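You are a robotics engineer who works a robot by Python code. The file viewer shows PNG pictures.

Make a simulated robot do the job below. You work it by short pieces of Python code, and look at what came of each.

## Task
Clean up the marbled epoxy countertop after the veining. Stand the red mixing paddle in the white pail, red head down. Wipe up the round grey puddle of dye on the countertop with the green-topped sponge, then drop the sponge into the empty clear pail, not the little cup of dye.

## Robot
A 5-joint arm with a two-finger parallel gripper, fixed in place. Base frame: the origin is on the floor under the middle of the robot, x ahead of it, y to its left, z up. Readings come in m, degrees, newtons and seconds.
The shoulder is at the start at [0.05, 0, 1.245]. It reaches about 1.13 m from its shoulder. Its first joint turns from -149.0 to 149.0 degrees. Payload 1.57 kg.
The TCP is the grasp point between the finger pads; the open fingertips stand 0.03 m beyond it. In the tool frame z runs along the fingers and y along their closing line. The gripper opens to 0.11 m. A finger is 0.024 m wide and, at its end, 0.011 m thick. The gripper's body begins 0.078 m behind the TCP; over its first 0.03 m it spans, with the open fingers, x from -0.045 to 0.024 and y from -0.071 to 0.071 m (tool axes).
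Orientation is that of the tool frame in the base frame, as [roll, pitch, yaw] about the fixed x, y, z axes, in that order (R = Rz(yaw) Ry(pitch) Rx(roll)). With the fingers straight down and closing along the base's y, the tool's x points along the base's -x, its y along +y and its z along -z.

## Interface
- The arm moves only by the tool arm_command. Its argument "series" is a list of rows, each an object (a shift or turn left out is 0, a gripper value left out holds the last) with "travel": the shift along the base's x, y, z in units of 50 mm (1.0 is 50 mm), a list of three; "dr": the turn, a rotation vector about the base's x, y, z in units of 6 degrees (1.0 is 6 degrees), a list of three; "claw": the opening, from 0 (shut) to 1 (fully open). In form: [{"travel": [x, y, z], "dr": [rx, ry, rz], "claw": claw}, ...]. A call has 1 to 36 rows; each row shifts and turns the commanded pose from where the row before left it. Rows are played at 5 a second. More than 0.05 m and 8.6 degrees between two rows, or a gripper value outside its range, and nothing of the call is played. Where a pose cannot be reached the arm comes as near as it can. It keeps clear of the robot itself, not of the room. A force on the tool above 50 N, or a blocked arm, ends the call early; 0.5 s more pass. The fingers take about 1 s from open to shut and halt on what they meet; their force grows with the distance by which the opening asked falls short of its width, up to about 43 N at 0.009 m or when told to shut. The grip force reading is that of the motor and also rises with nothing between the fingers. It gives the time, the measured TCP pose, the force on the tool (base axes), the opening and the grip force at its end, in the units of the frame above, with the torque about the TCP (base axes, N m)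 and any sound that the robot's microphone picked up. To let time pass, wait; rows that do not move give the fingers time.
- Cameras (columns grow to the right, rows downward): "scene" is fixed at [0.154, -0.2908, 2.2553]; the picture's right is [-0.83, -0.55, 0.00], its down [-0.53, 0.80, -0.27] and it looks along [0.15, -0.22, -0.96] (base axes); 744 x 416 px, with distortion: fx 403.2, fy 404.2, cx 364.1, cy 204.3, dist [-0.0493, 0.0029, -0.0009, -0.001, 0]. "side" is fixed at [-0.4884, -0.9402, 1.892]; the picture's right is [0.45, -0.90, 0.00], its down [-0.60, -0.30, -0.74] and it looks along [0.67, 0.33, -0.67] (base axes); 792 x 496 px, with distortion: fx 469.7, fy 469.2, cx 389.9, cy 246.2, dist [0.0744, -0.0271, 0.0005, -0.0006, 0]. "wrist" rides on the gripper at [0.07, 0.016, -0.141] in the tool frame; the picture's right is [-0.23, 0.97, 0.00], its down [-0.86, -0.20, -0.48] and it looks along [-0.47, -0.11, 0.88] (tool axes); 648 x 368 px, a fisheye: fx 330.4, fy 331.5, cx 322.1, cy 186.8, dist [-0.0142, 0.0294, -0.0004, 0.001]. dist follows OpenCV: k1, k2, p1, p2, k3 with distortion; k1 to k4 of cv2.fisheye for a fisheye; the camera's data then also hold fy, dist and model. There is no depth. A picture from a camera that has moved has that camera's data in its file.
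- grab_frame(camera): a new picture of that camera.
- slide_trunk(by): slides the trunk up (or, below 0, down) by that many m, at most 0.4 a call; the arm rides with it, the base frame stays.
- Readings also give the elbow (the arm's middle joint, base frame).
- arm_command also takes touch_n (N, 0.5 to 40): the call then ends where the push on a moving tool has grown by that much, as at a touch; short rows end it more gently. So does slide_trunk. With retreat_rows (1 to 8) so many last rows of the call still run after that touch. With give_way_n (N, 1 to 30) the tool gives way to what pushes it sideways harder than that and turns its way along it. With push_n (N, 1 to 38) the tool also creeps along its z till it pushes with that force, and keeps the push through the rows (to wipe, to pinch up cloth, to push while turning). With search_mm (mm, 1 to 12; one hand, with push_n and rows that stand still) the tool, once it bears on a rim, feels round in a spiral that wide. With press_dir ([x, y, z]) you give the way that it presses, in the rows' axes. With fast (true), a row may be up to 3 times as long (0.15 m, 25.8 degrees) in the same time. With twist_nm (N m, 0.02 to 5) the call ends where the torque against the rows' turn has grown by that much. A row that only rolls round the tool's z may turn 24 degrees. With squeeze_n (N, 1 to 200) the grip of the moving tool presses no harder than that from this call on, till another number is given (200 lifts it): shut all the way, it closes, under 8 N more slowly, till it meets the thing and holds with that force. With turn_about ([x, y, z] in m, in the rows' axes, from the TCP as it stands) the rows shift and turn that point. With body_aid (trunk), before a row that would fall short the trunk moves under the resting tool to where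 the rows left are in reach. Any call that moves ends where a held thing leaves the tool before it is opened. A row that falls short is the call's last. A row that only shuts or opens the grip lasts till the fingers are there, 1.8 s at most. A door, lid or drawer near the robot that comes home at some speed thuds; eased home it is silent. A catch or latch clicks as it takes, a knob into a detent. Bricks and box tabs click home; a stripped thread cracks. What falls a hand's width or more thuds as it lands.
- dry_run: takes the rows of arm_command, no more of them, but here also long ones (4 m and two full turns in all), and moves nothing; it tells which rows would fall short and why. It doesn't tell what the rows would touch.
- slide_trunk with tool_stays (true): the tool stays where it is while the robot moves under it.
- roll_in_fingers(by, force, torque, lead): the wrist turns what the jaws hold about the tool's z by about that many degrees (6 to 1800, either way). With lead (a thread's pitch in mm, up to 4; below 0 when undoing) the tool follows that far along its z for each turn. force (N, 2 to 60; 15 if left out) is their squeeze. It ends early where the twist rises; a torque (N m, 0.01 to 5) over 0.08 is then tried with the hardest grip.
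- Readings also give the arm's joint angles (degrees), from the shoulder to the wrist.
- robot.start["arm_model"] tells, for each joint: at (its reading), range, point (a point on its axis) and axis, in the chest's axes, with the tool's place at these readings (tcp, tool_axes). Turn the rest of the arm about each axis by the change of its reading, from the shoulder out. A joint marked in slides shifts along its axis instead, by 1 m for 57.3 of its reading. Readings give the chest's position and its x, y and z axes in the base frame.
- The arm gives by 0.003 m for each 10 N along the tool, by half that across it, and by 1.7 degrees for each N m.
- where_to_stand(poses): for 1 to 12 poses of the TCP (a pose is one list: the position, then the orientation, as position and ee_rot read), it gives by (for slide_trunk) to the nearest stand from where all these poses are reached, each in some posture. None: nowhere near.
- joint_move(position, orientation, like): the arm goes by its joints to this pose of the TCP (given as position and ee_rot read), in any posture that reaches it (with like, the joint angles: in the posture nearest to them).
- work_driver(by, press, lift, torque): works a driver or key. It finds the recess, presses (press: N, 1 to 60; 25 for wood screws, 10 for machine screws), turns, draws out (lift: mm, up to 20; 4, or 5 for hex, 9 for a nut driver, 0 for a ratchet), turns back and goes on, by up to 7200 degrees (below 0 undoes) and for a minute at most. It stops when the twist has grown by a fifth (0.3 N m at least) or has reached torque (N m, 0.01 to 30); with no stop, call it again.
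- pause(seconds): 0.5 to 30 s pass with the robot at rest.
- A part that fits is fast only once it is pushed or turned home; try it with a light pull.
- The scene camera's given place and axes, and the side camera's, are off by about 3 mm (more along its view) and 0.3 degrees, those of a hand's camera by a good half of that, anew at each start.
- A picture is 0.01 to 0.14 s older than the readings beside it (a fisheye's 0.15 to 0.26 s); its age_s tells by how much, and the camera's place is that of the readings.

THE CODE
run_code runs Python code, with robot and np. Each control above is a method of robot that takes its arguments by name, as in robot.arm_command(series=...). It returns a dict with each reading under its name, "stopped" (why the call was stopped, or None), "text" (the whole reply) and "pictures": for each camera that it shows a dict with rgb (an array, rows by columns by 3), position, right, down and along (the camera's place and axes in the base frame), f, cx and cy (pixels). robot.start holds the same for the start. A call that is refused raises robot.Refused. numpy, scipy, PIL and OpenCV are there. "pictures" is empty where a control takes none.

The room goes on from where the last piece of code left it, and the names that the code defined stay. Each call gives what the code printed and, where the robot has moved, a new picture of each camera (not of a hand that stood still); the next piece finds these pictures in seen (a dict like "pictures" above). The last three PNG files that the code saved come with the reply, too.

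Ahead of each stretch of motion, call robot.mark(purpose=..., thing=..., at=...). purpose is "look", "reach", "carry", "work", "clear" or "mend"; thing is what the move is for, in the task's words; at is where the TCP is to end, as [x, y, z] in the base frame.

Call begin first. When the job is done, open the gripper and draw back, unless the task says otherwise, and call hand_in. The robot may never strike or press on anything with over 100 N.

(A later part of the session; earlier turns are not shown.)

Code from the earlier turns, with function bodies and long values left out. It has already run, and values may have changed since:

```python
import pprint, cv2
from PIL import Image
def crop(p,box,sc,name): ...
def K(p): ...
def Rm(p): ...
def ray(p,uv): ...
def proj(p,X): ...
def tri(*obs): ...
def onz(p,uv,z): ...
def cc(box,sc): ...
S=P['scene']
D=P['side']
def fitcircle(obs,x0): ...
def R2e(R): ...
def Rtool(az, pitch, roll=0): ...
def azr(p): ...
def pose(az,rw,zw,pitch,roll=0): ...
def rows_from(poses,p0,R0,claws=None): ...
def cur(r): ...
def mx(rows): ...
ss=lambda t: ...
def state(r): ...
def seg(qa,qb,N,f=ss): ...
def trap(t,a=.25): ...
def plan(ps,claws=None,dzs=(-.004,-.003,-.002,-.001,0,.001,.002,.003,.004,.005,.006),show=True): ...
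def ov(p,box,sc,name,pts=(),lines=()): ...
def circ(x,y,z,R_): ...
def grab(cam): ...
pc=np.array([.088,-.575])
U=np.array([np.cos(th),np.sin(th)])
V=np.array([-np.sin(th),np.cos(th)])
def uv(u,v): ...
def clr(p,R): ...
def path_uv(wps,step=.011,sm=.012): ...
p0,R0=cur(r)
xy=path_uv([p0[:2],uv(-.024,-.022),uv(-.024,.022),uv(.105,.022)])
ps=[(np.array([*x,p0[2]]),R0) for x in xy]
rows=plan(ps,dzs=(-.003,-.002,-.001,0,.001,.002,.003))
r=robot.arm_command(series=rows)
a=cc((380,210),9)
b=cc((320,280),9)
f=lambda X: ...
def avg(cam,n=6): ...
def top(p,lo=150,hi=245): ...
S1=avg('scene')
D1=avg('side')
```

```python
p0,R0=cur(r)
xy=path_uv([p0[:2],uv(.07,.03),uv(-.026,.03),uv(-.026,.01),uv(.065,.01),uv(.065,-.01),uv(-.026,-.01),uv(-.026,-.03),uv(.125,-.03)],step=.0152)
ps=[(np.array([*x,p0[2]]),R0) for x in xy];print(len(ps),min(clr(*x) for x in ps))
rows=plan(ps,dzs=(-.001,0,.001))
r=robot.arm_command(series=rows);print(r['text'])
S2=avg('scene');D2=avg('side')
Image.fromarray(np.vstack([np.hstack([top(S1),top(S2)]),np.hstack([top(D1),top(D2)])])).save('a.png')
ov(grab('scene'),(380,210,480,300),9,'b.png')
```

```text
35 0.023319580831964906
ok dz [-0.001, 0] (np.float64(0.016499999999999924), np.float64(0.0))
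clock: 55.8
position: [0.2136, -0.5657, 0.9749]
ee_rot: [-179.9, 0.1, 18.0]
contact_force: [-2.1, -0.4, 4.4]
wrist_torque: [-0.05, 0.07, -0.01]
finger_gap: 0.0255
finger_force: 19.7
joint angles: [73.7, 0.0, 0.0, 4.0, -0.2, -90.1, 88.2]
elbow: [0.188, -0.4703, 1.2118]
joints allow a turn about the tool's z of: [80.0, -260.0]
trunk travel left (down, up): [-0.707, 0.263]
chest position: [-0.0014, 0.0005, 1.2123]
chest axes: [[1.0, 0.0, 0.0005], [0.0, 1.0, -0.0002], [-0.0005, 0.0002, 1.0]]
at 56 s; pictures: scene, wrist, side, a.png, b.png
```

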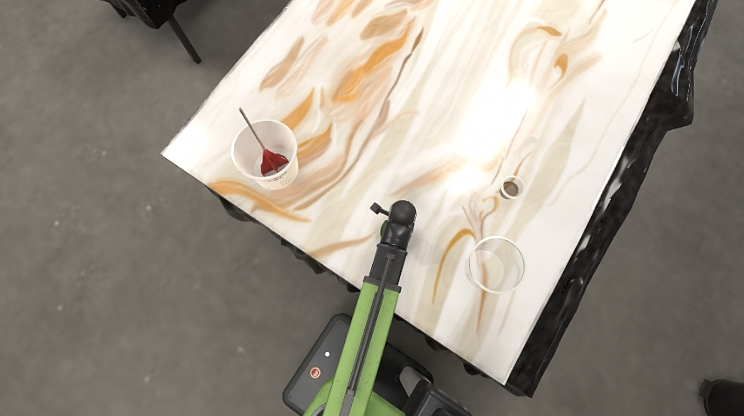

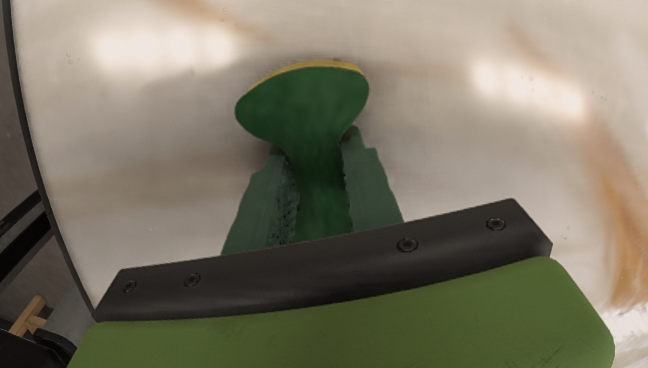

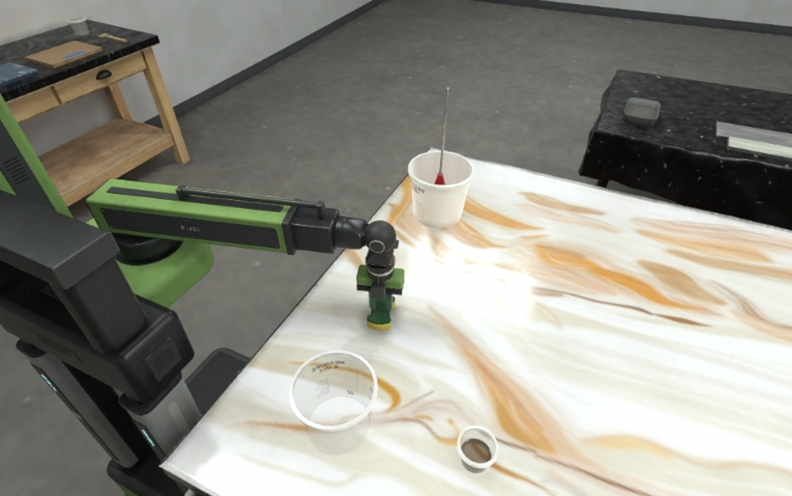

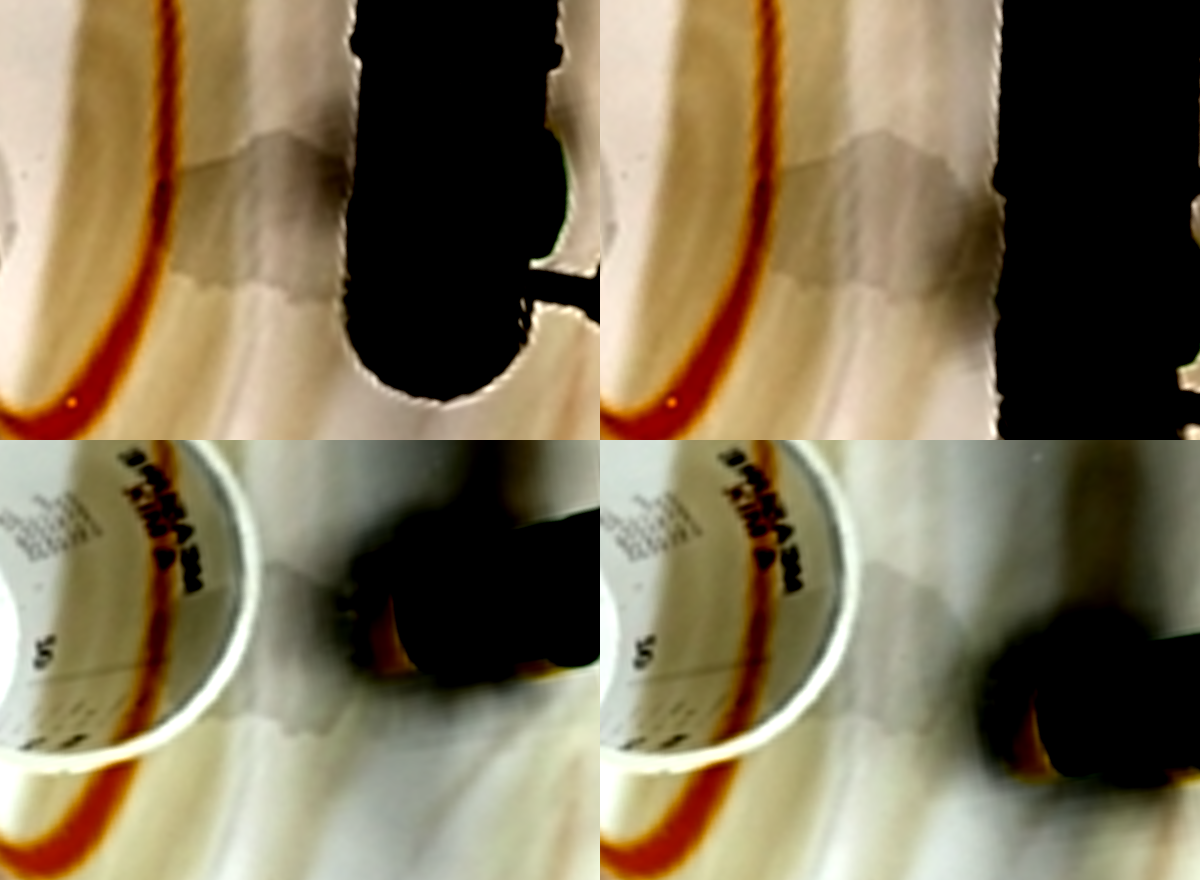

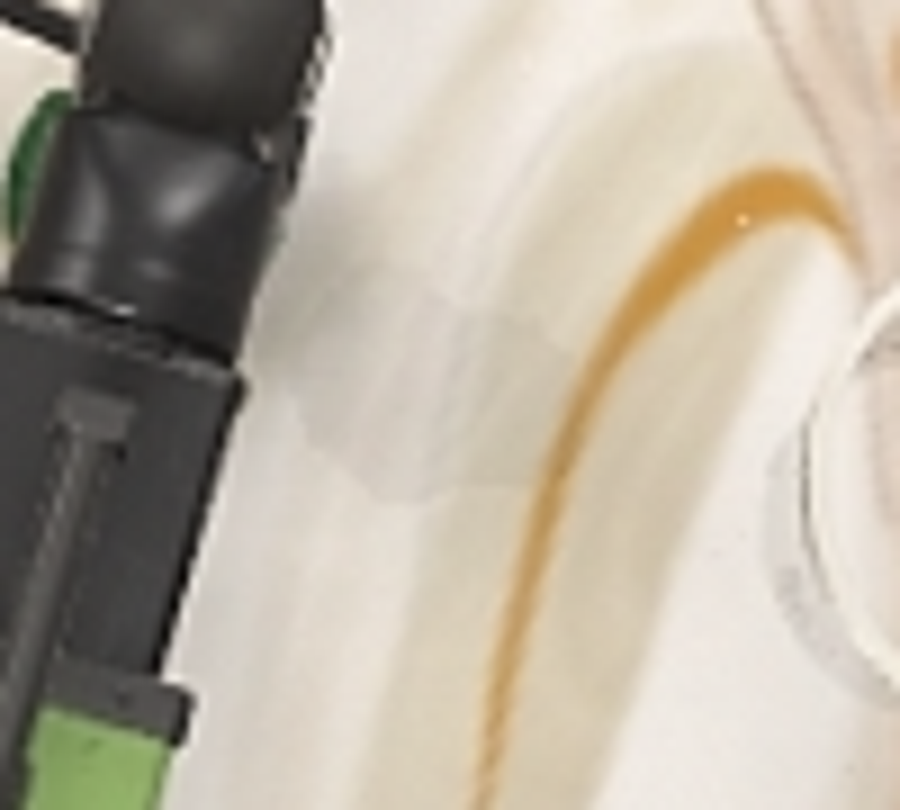

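```python
def rect(p):
    uu,vv=np.meshgrid(np.linspace(-.13,.17,600),np.linspace(.11,-.11,440))
    X=np.c_[pc+uu.reshape(-1,1)*U+vv.reshape(-1,1)*V,np.full(uu.size,.937)]
    m=proj(p,X).astype(np.float32).reshape(440,600,2)
    return cv2.remap(p['rgb'].astype(np.float32),m[...,0],m[...,1],cv2.INTER_LINEAR)
def meas(p):
    I=rect(p);ref=I[60:120,195:235].mean((0,1));return (I[185:260,190:225].mean((0,1))/ref).round(3),(I[150:170,265:290].mean((0,1))/I[100:120,265:290].mean((0,1))).round(3)
S3=avg('scene')
for x in (S,S1,S2,S3): print(meas(x))
def ratio(a_,b_): 
    q=rect(a_).mean(2)/rect(b_).mean(2);q/=np.median(q[:,:150]);return (np.clip((q-.88)/.18,0,1)*255).astype(np.uint8)
Image.fromarray(np.vstack([np.hstack([ratio(S1,S),ratio(S2,S)]),np.hstack([ratio(S2,S1),ratio(S3,S2)])])).save('a.png')
```

```text
(array([0.686, 0.706, 0.71 ], dtype=float32), array([0.689, 0.701, 0.697], dtype=float32))
(array([0.999, 0.998, 1.002], dtype=float32), array([0.918, 0.917, 0.917], dtype=float32))
(array([0.957, 0.956, 0.958], dtype=float32), array([0.938, 0.934, 0.933], dtype=float32))
(array([0.957, 0.956, 0.958], dtype=float32), array([0.939, 0.934, 0.932], dtype=float32))
at 56 s; pictures: a.png
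```

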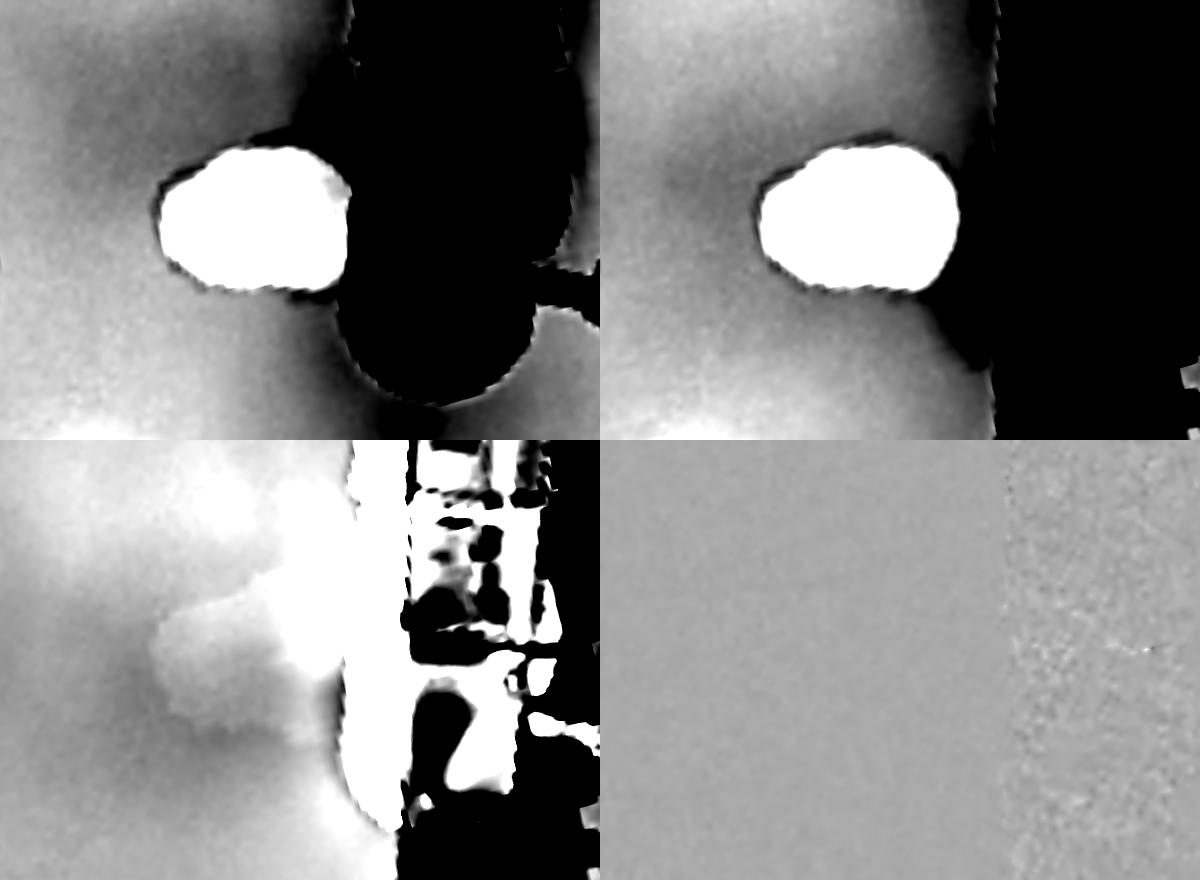

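```python
r=robot.pause(seconds=8);print(r['text'])
S4=avg('scene');print(meas(S4))
def ratio2(a_,b_): 
    q=rect(a_).mean(2)/rect(b_).mean(2);q/=np.median(q[:,:150]);return np.dstack([(np.clip((q-.96)/.08,0,1)*255).astype(np.uint8)]*3)
Image.fromarray(np.hstack([top(S4),ratio2(S4,S3)])).save('a.png')
```

```text
clock: 63.8
position: [0.2138, -0.5657, 0.9749]
ee_rot: [-179.9, 0.1, 18.0]
contact_force: [-1.3, -0.7, 4.6]
mean force: [-2.56, -0.94, 5.08]
wrist_torque: [-0.02, 0.04, 0.0]
finger_gap: 0.0255
finger_force: 19.6
joint angles: [73.7, 0.0, 0.0, 4.0, -0.1, -90.1, 88.3]
elbow: [0.188, -0.4703, 1.2118]
trunk travel left (down, up): [-0.707, 0.263]
chest position: [-0.0015, 0.0005, 1.2123]
chest axes: [[1.0, 0.0, 0.0005], [0.0, 1.0, -0.0002], [-0.0005, 0.0002, 1.0]]
(array([0.979, 0.978, 0.98 ], dtype=float32), array([0.961, 0.957, 0.955], dtype=float32))
at 64 s; pictures: scene, wrist, side, a.png
```

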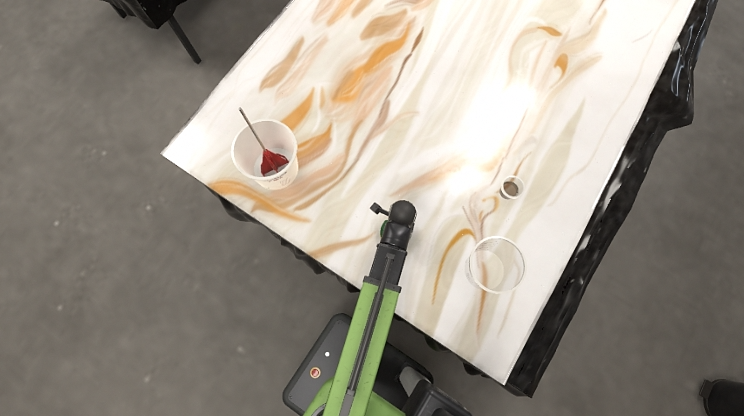

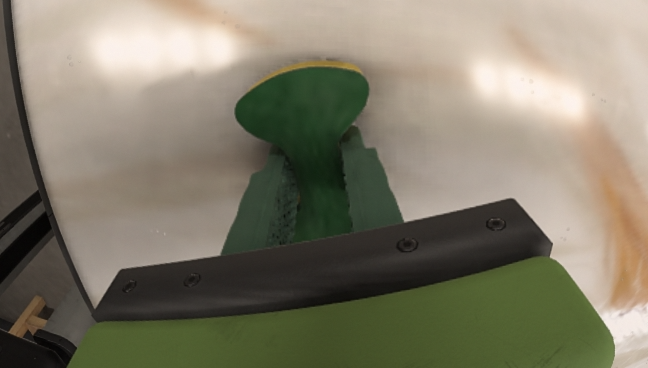

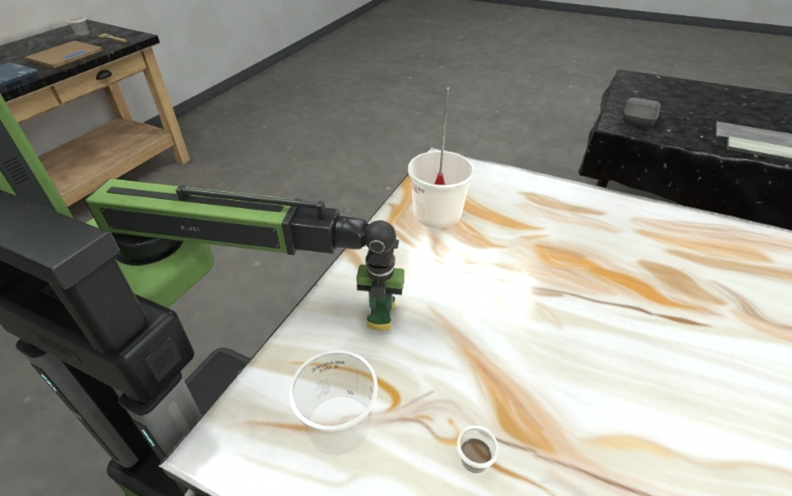

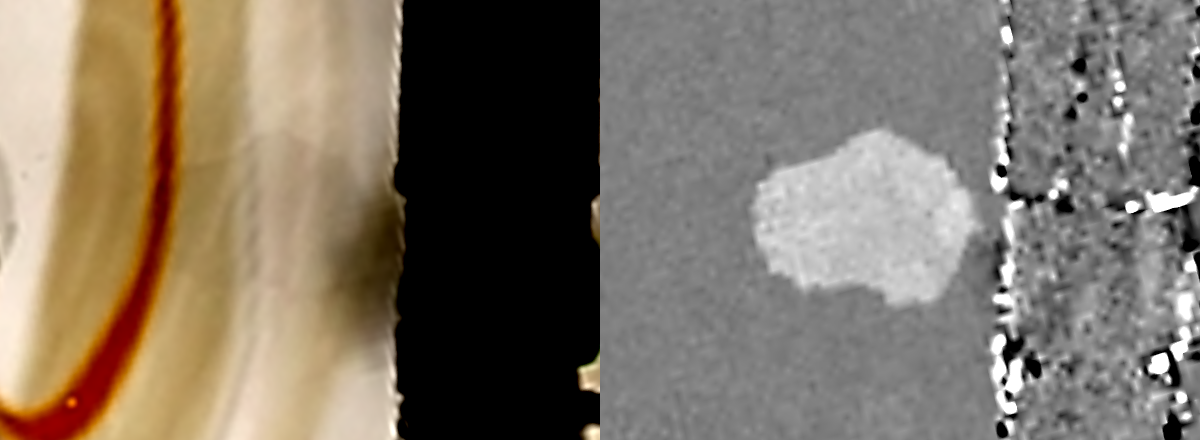

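```python
tg=np.array([-.0925,-.6243])
robot.mark(purpose='carry',thing='green-topped sponge',at=[*tg.tolist(),1.07])
r=robot.slide_trunk(by=.175);print(r['text'])
p0,R0=cur(r);N=14
ps=[(np.array([*(p0[:2]+(tg-p0[:2])*trap(i/N,.3)),p0[2]]),R0) for i in range(1,N+1)]
rows=plan(ps,dzs=(-.003,-.002,-.001,0,.001,.002,.003))
if rows and not r['stopped'] and p0[2]>1.14:
    r=robot.arm_command(series=rows);print(r['text'])
S5=avg('scene');Image.fromarray(np.hstack([top(S),top(S5)])).save('a.png')
ov(grab('wrist'),(0,0,648,368),2,'b.png',[],[circ(-.092,-.6241,1.0837,.086)])
```

```text
clock: 66.5
position: [0.216, -0.5656, 1.1486]
ee_rot: [-179.9, 0.0, 18.3]
contact_force: [0.3, 0.5, 0.0]
wrist_torque: [-0.01, 0.01, 0.0]
finger_gap: 0.0254
finger_force: 18.8
joint angles: [73.6, 0.0, 0.0, 4.0, 0.0, -90.2, 88.3]
elbow: [0.1886, -0.4711, 1.3863]
trunk travel left (down, up): [-0.882, 0.088]
chest position: [0.0001, 0.0001, 1.3876]
chest axes: [[1.0, 0.0, 0.0002], [0.0, 1.0, 0.0], [-0.0002, 0.0, 1.0]]
ok dz [-0.001, 0, 0.001] (np.float64(0.032044381057388306), np.float64(0.0))
clock: 69.9
position: [-0.094, -0.6239, 1.1495]
ee_rot: [-179.9, 0.1, 18.3]
contact_force: [-0.6, -0.3, 0.3]
wrist_torque: [0.0, 0.01, -0.06]
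finger_gap: 0.0254
finger_force: 18.9
joint angles: [102.9, 0.0, 0.0, 6.9, -0.1, -90.2, 59.0]
elbow: [-0.0725, -0.5293, 1.3853]
joints allow a turn about the tool's z of: [110.0, -230.0]
trunk travel left (down, up): [-0.882, 0.088]
chest position: [-0.0, 0.0001, 1.3877]
chest axes: [[1.0, 0.0, 0.0002], [0.0, 1.0, 0.0], [-0.0002, 0.0, 1.0]]
at 70 s; pictures: scene, wrist, side, a.png, b.png
```

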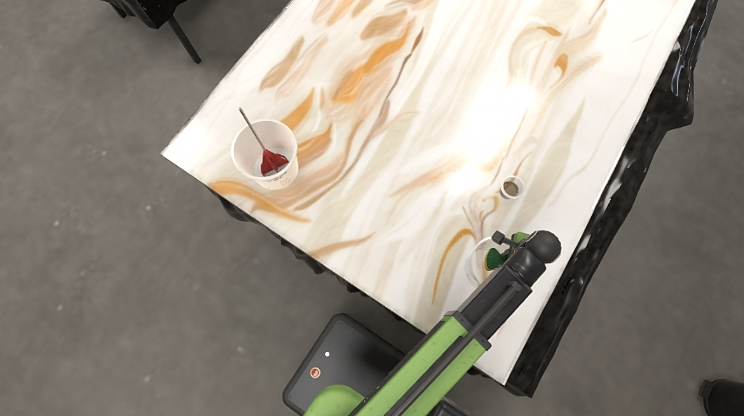

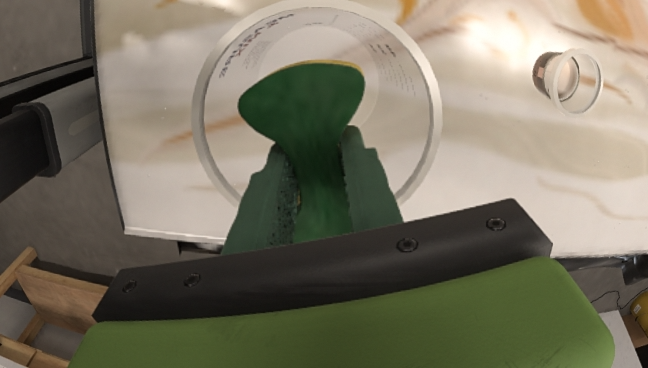

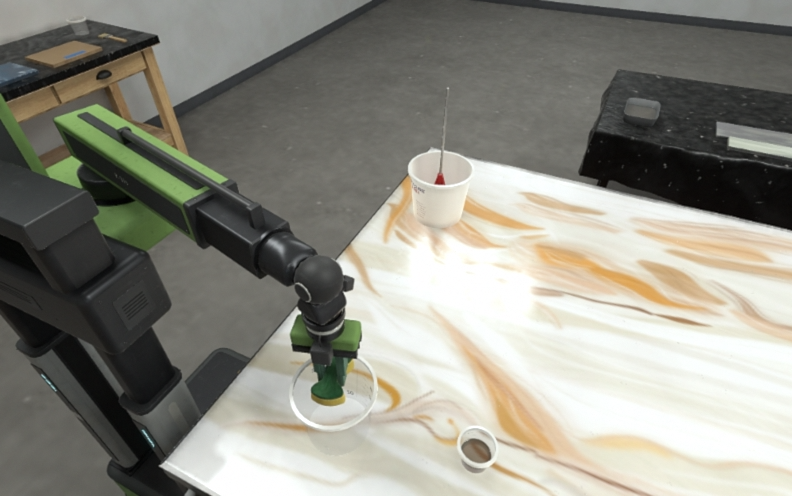

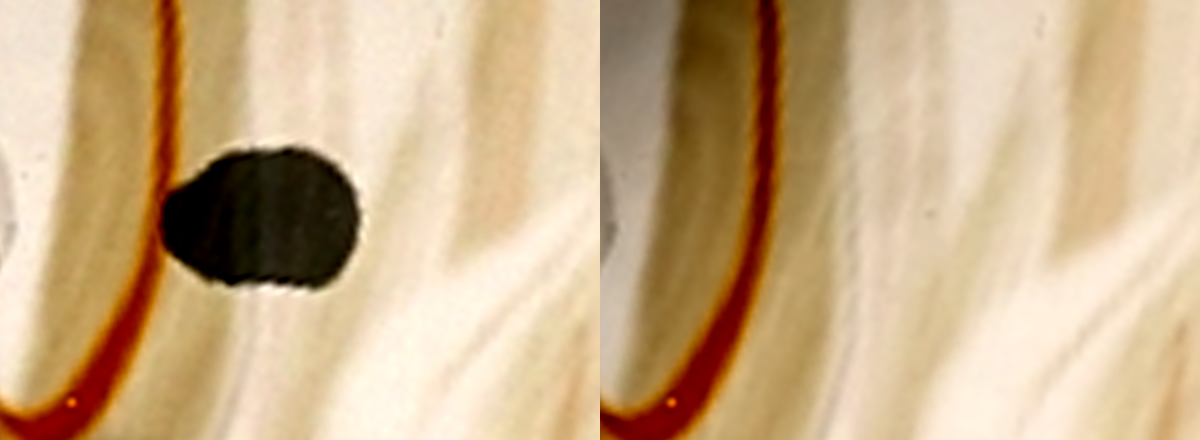

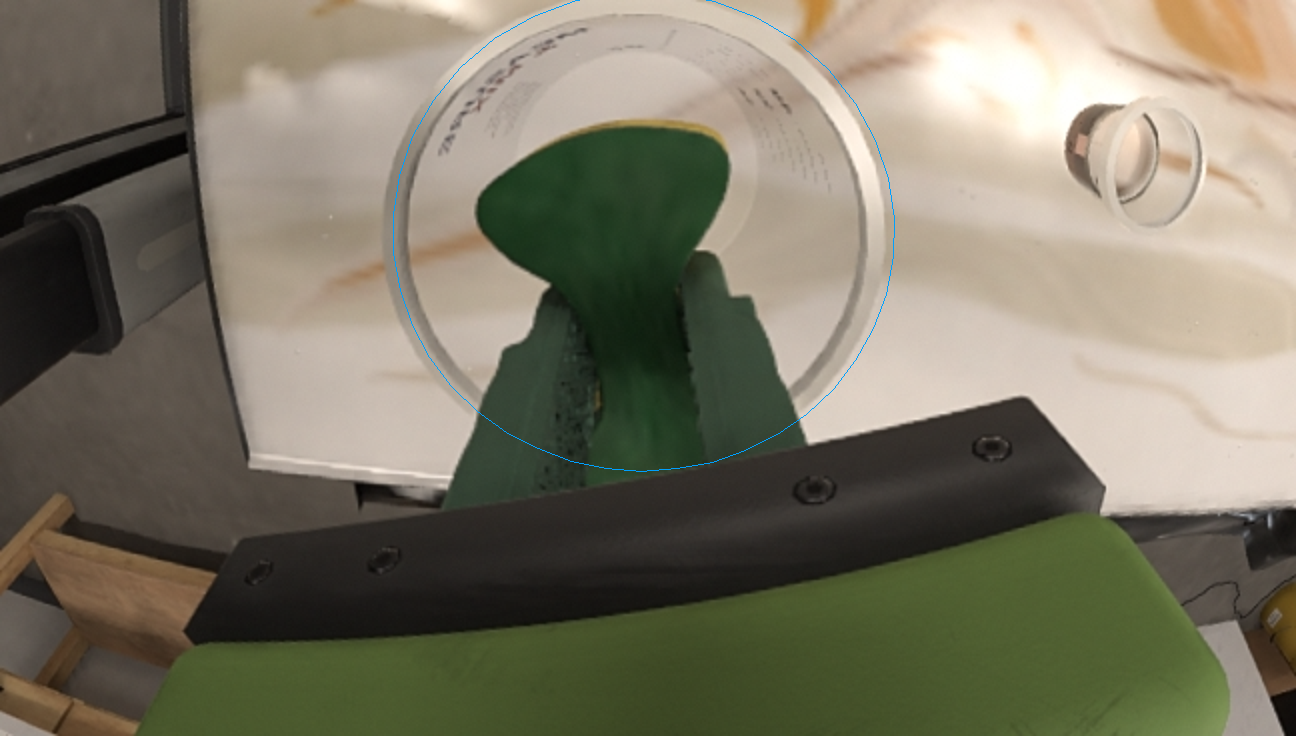

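```python
r=robot.slide_trunk(by=-.08);print(r['text'])
if not r['stopped']:
    robot.mark(purpose='clear',thing='green-topped sponge',at=[*tg.tolist(),1.22])
    r=robot.arm_command(series=[{'claw':.75}]);print(r['text'])
    if r['finger_gap']>.075:
        r=robot.slide_trunk(by=.15);print(r['text'])
ov(grab('side'),(270,310,530,496),4,'a.png',[],[circ(-.092,-.6241,1.0837,.086),circ(-.0311,-.903,.993,.041)])
ov(grab('scene'),(210,90,330,210),7,'b.png',[],[circ(.6843,-.5326,1.1095,.102)])
```

```text
clock: 71.2
position: [-0.0934, -0.6237, 1.0686]
ee_rot: [-179.9, 0.1, 18.3]
contact_force: [-1.0, -0.8, 0.0]
wrist_torque: [0.04, -0.04, -0.03]
finger_gap: 0.0254
finger_force: 19.6
joint angles: [102.9, 0.0, 0.0, 7.0, -0.1, -90.2, 59.0]
elbow: [-0.0719, -0.5287, 1.3061]
trunk travel left (down, up): [-0.802, 0.168]
chest position: [-0.0013, 0.0001, 1.3056]
chest axes: [[1.0, 0.0, 0.0003], [0.0, 1.0, 0.0], [-0.0003, 0.0, 1.0]]
clock: 72.0
position: [-0.0938, -0.6238, 1.069]
ee_rot: [-179.9, 0.0, 18.3]
contact_force: [0.1, -0.7, 0.1]
mean force: [-0.08, 0.07, 0.11]
wrist_torque: [-0.02, 0.02, 0.03]
finger_gap: 0.082
finger_force: 0.1
joint angles: [103.0, 0.0, 0.0, 7.0, 0.0, -90.2, 59.0]
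elbow: [-0.0719, -0.5287, 1.3061]
joints allow a turn about the tool's z of: [110.0, -230.0]
trunk travel left (down, up): [-0.802, 0.168]
chest position: [-0.0013, 0.0001, 1.306]
chest axes: [[1.0, 0.0, 0.0003], [0.0, 1.0, 0.0], [-0.0003, 0.0, 1.0]]
clock: 74.2
position: [-0.0942, -0.6245, 1.2192]
ee_rot: [-179.9, 0.0, 18.3]
contact_force: [0.1, -0.5, 0.0]
wrist_torque: [-0.04, 0.0, -0.01]
finger_gap: 0.082
finger_force: 0.1
joint angles: [102.9, 0.0, 0.0, 7.0, -0.1, -90.2, 59.0]
elbow: [-0.0706, -0.5282, 1.4562]
trunk travel left (down, up): [-0.952, 0.018]
chest position: [-0.0008, 0.0002, 1.4573]
chest axes: [[1.0, 0.0, 0.0002], [0.0, 1.0, 0.0], [-0.0002, 0.0, 1.0]]
at 74 s; pictures: scene, wrist, side, a.png, b.png
```

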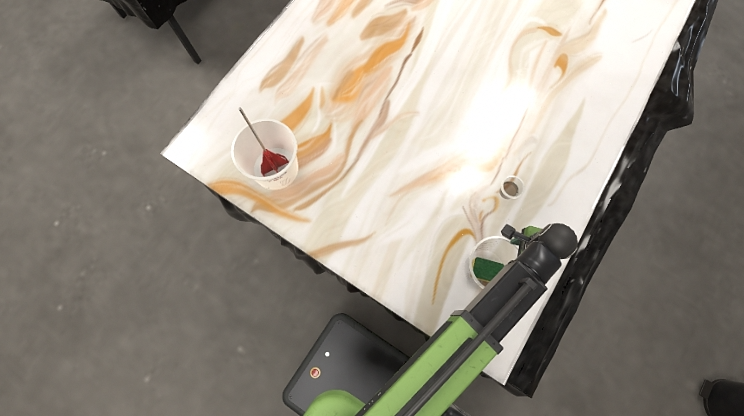

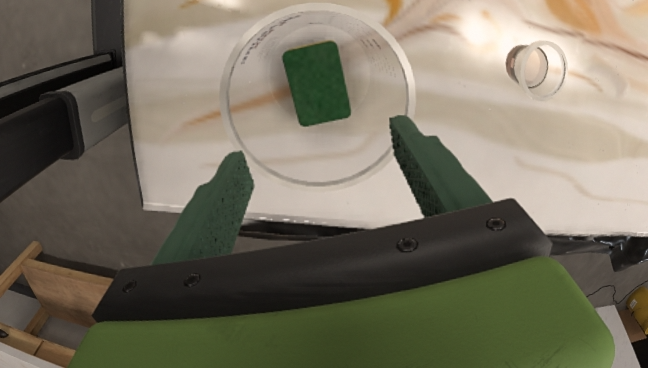

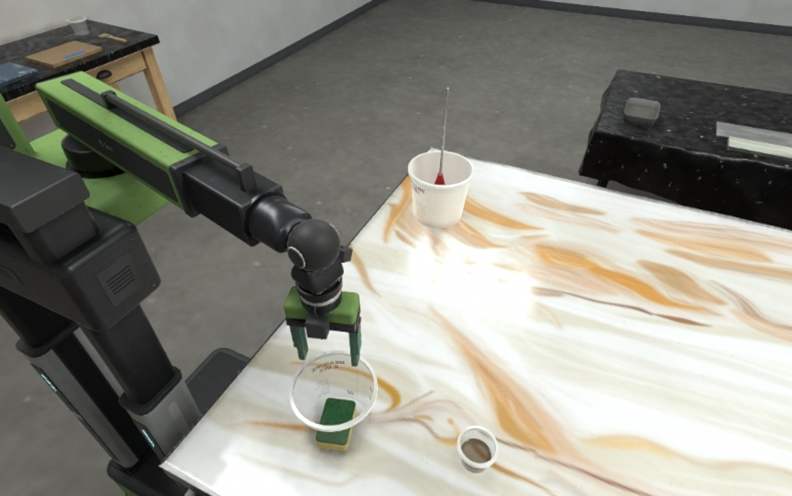

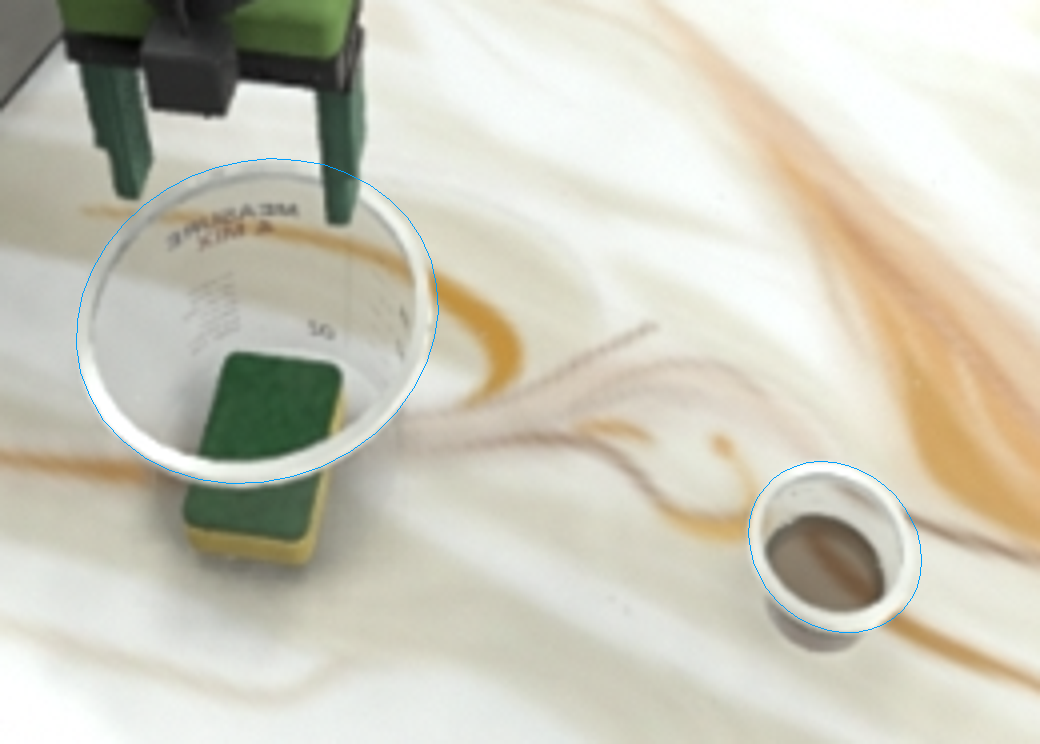

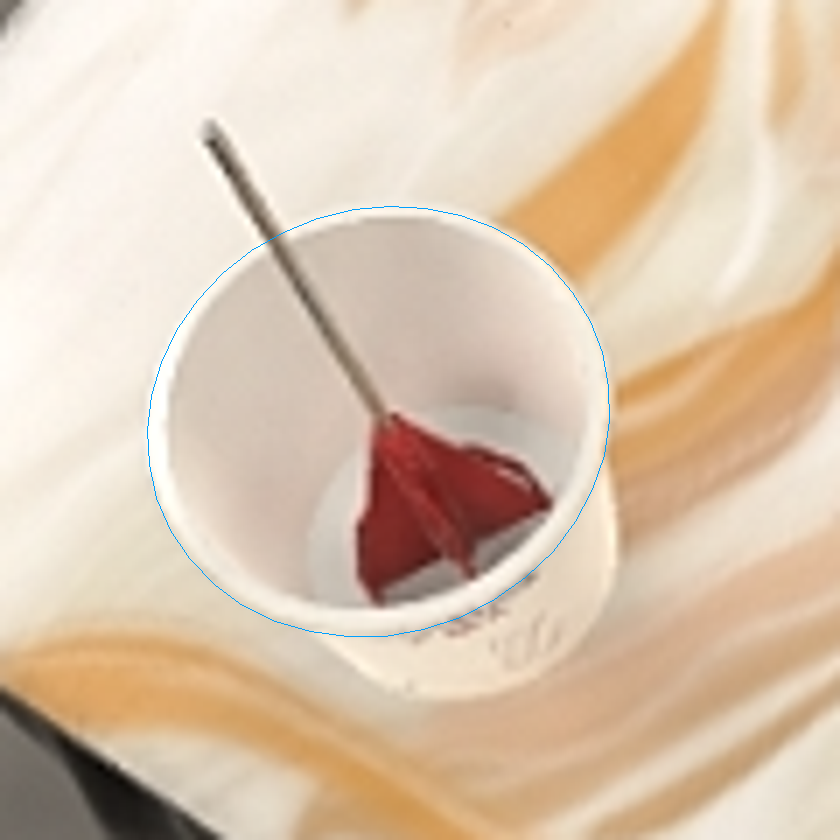

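Request:
hand_in()

```text
Handed in.
```

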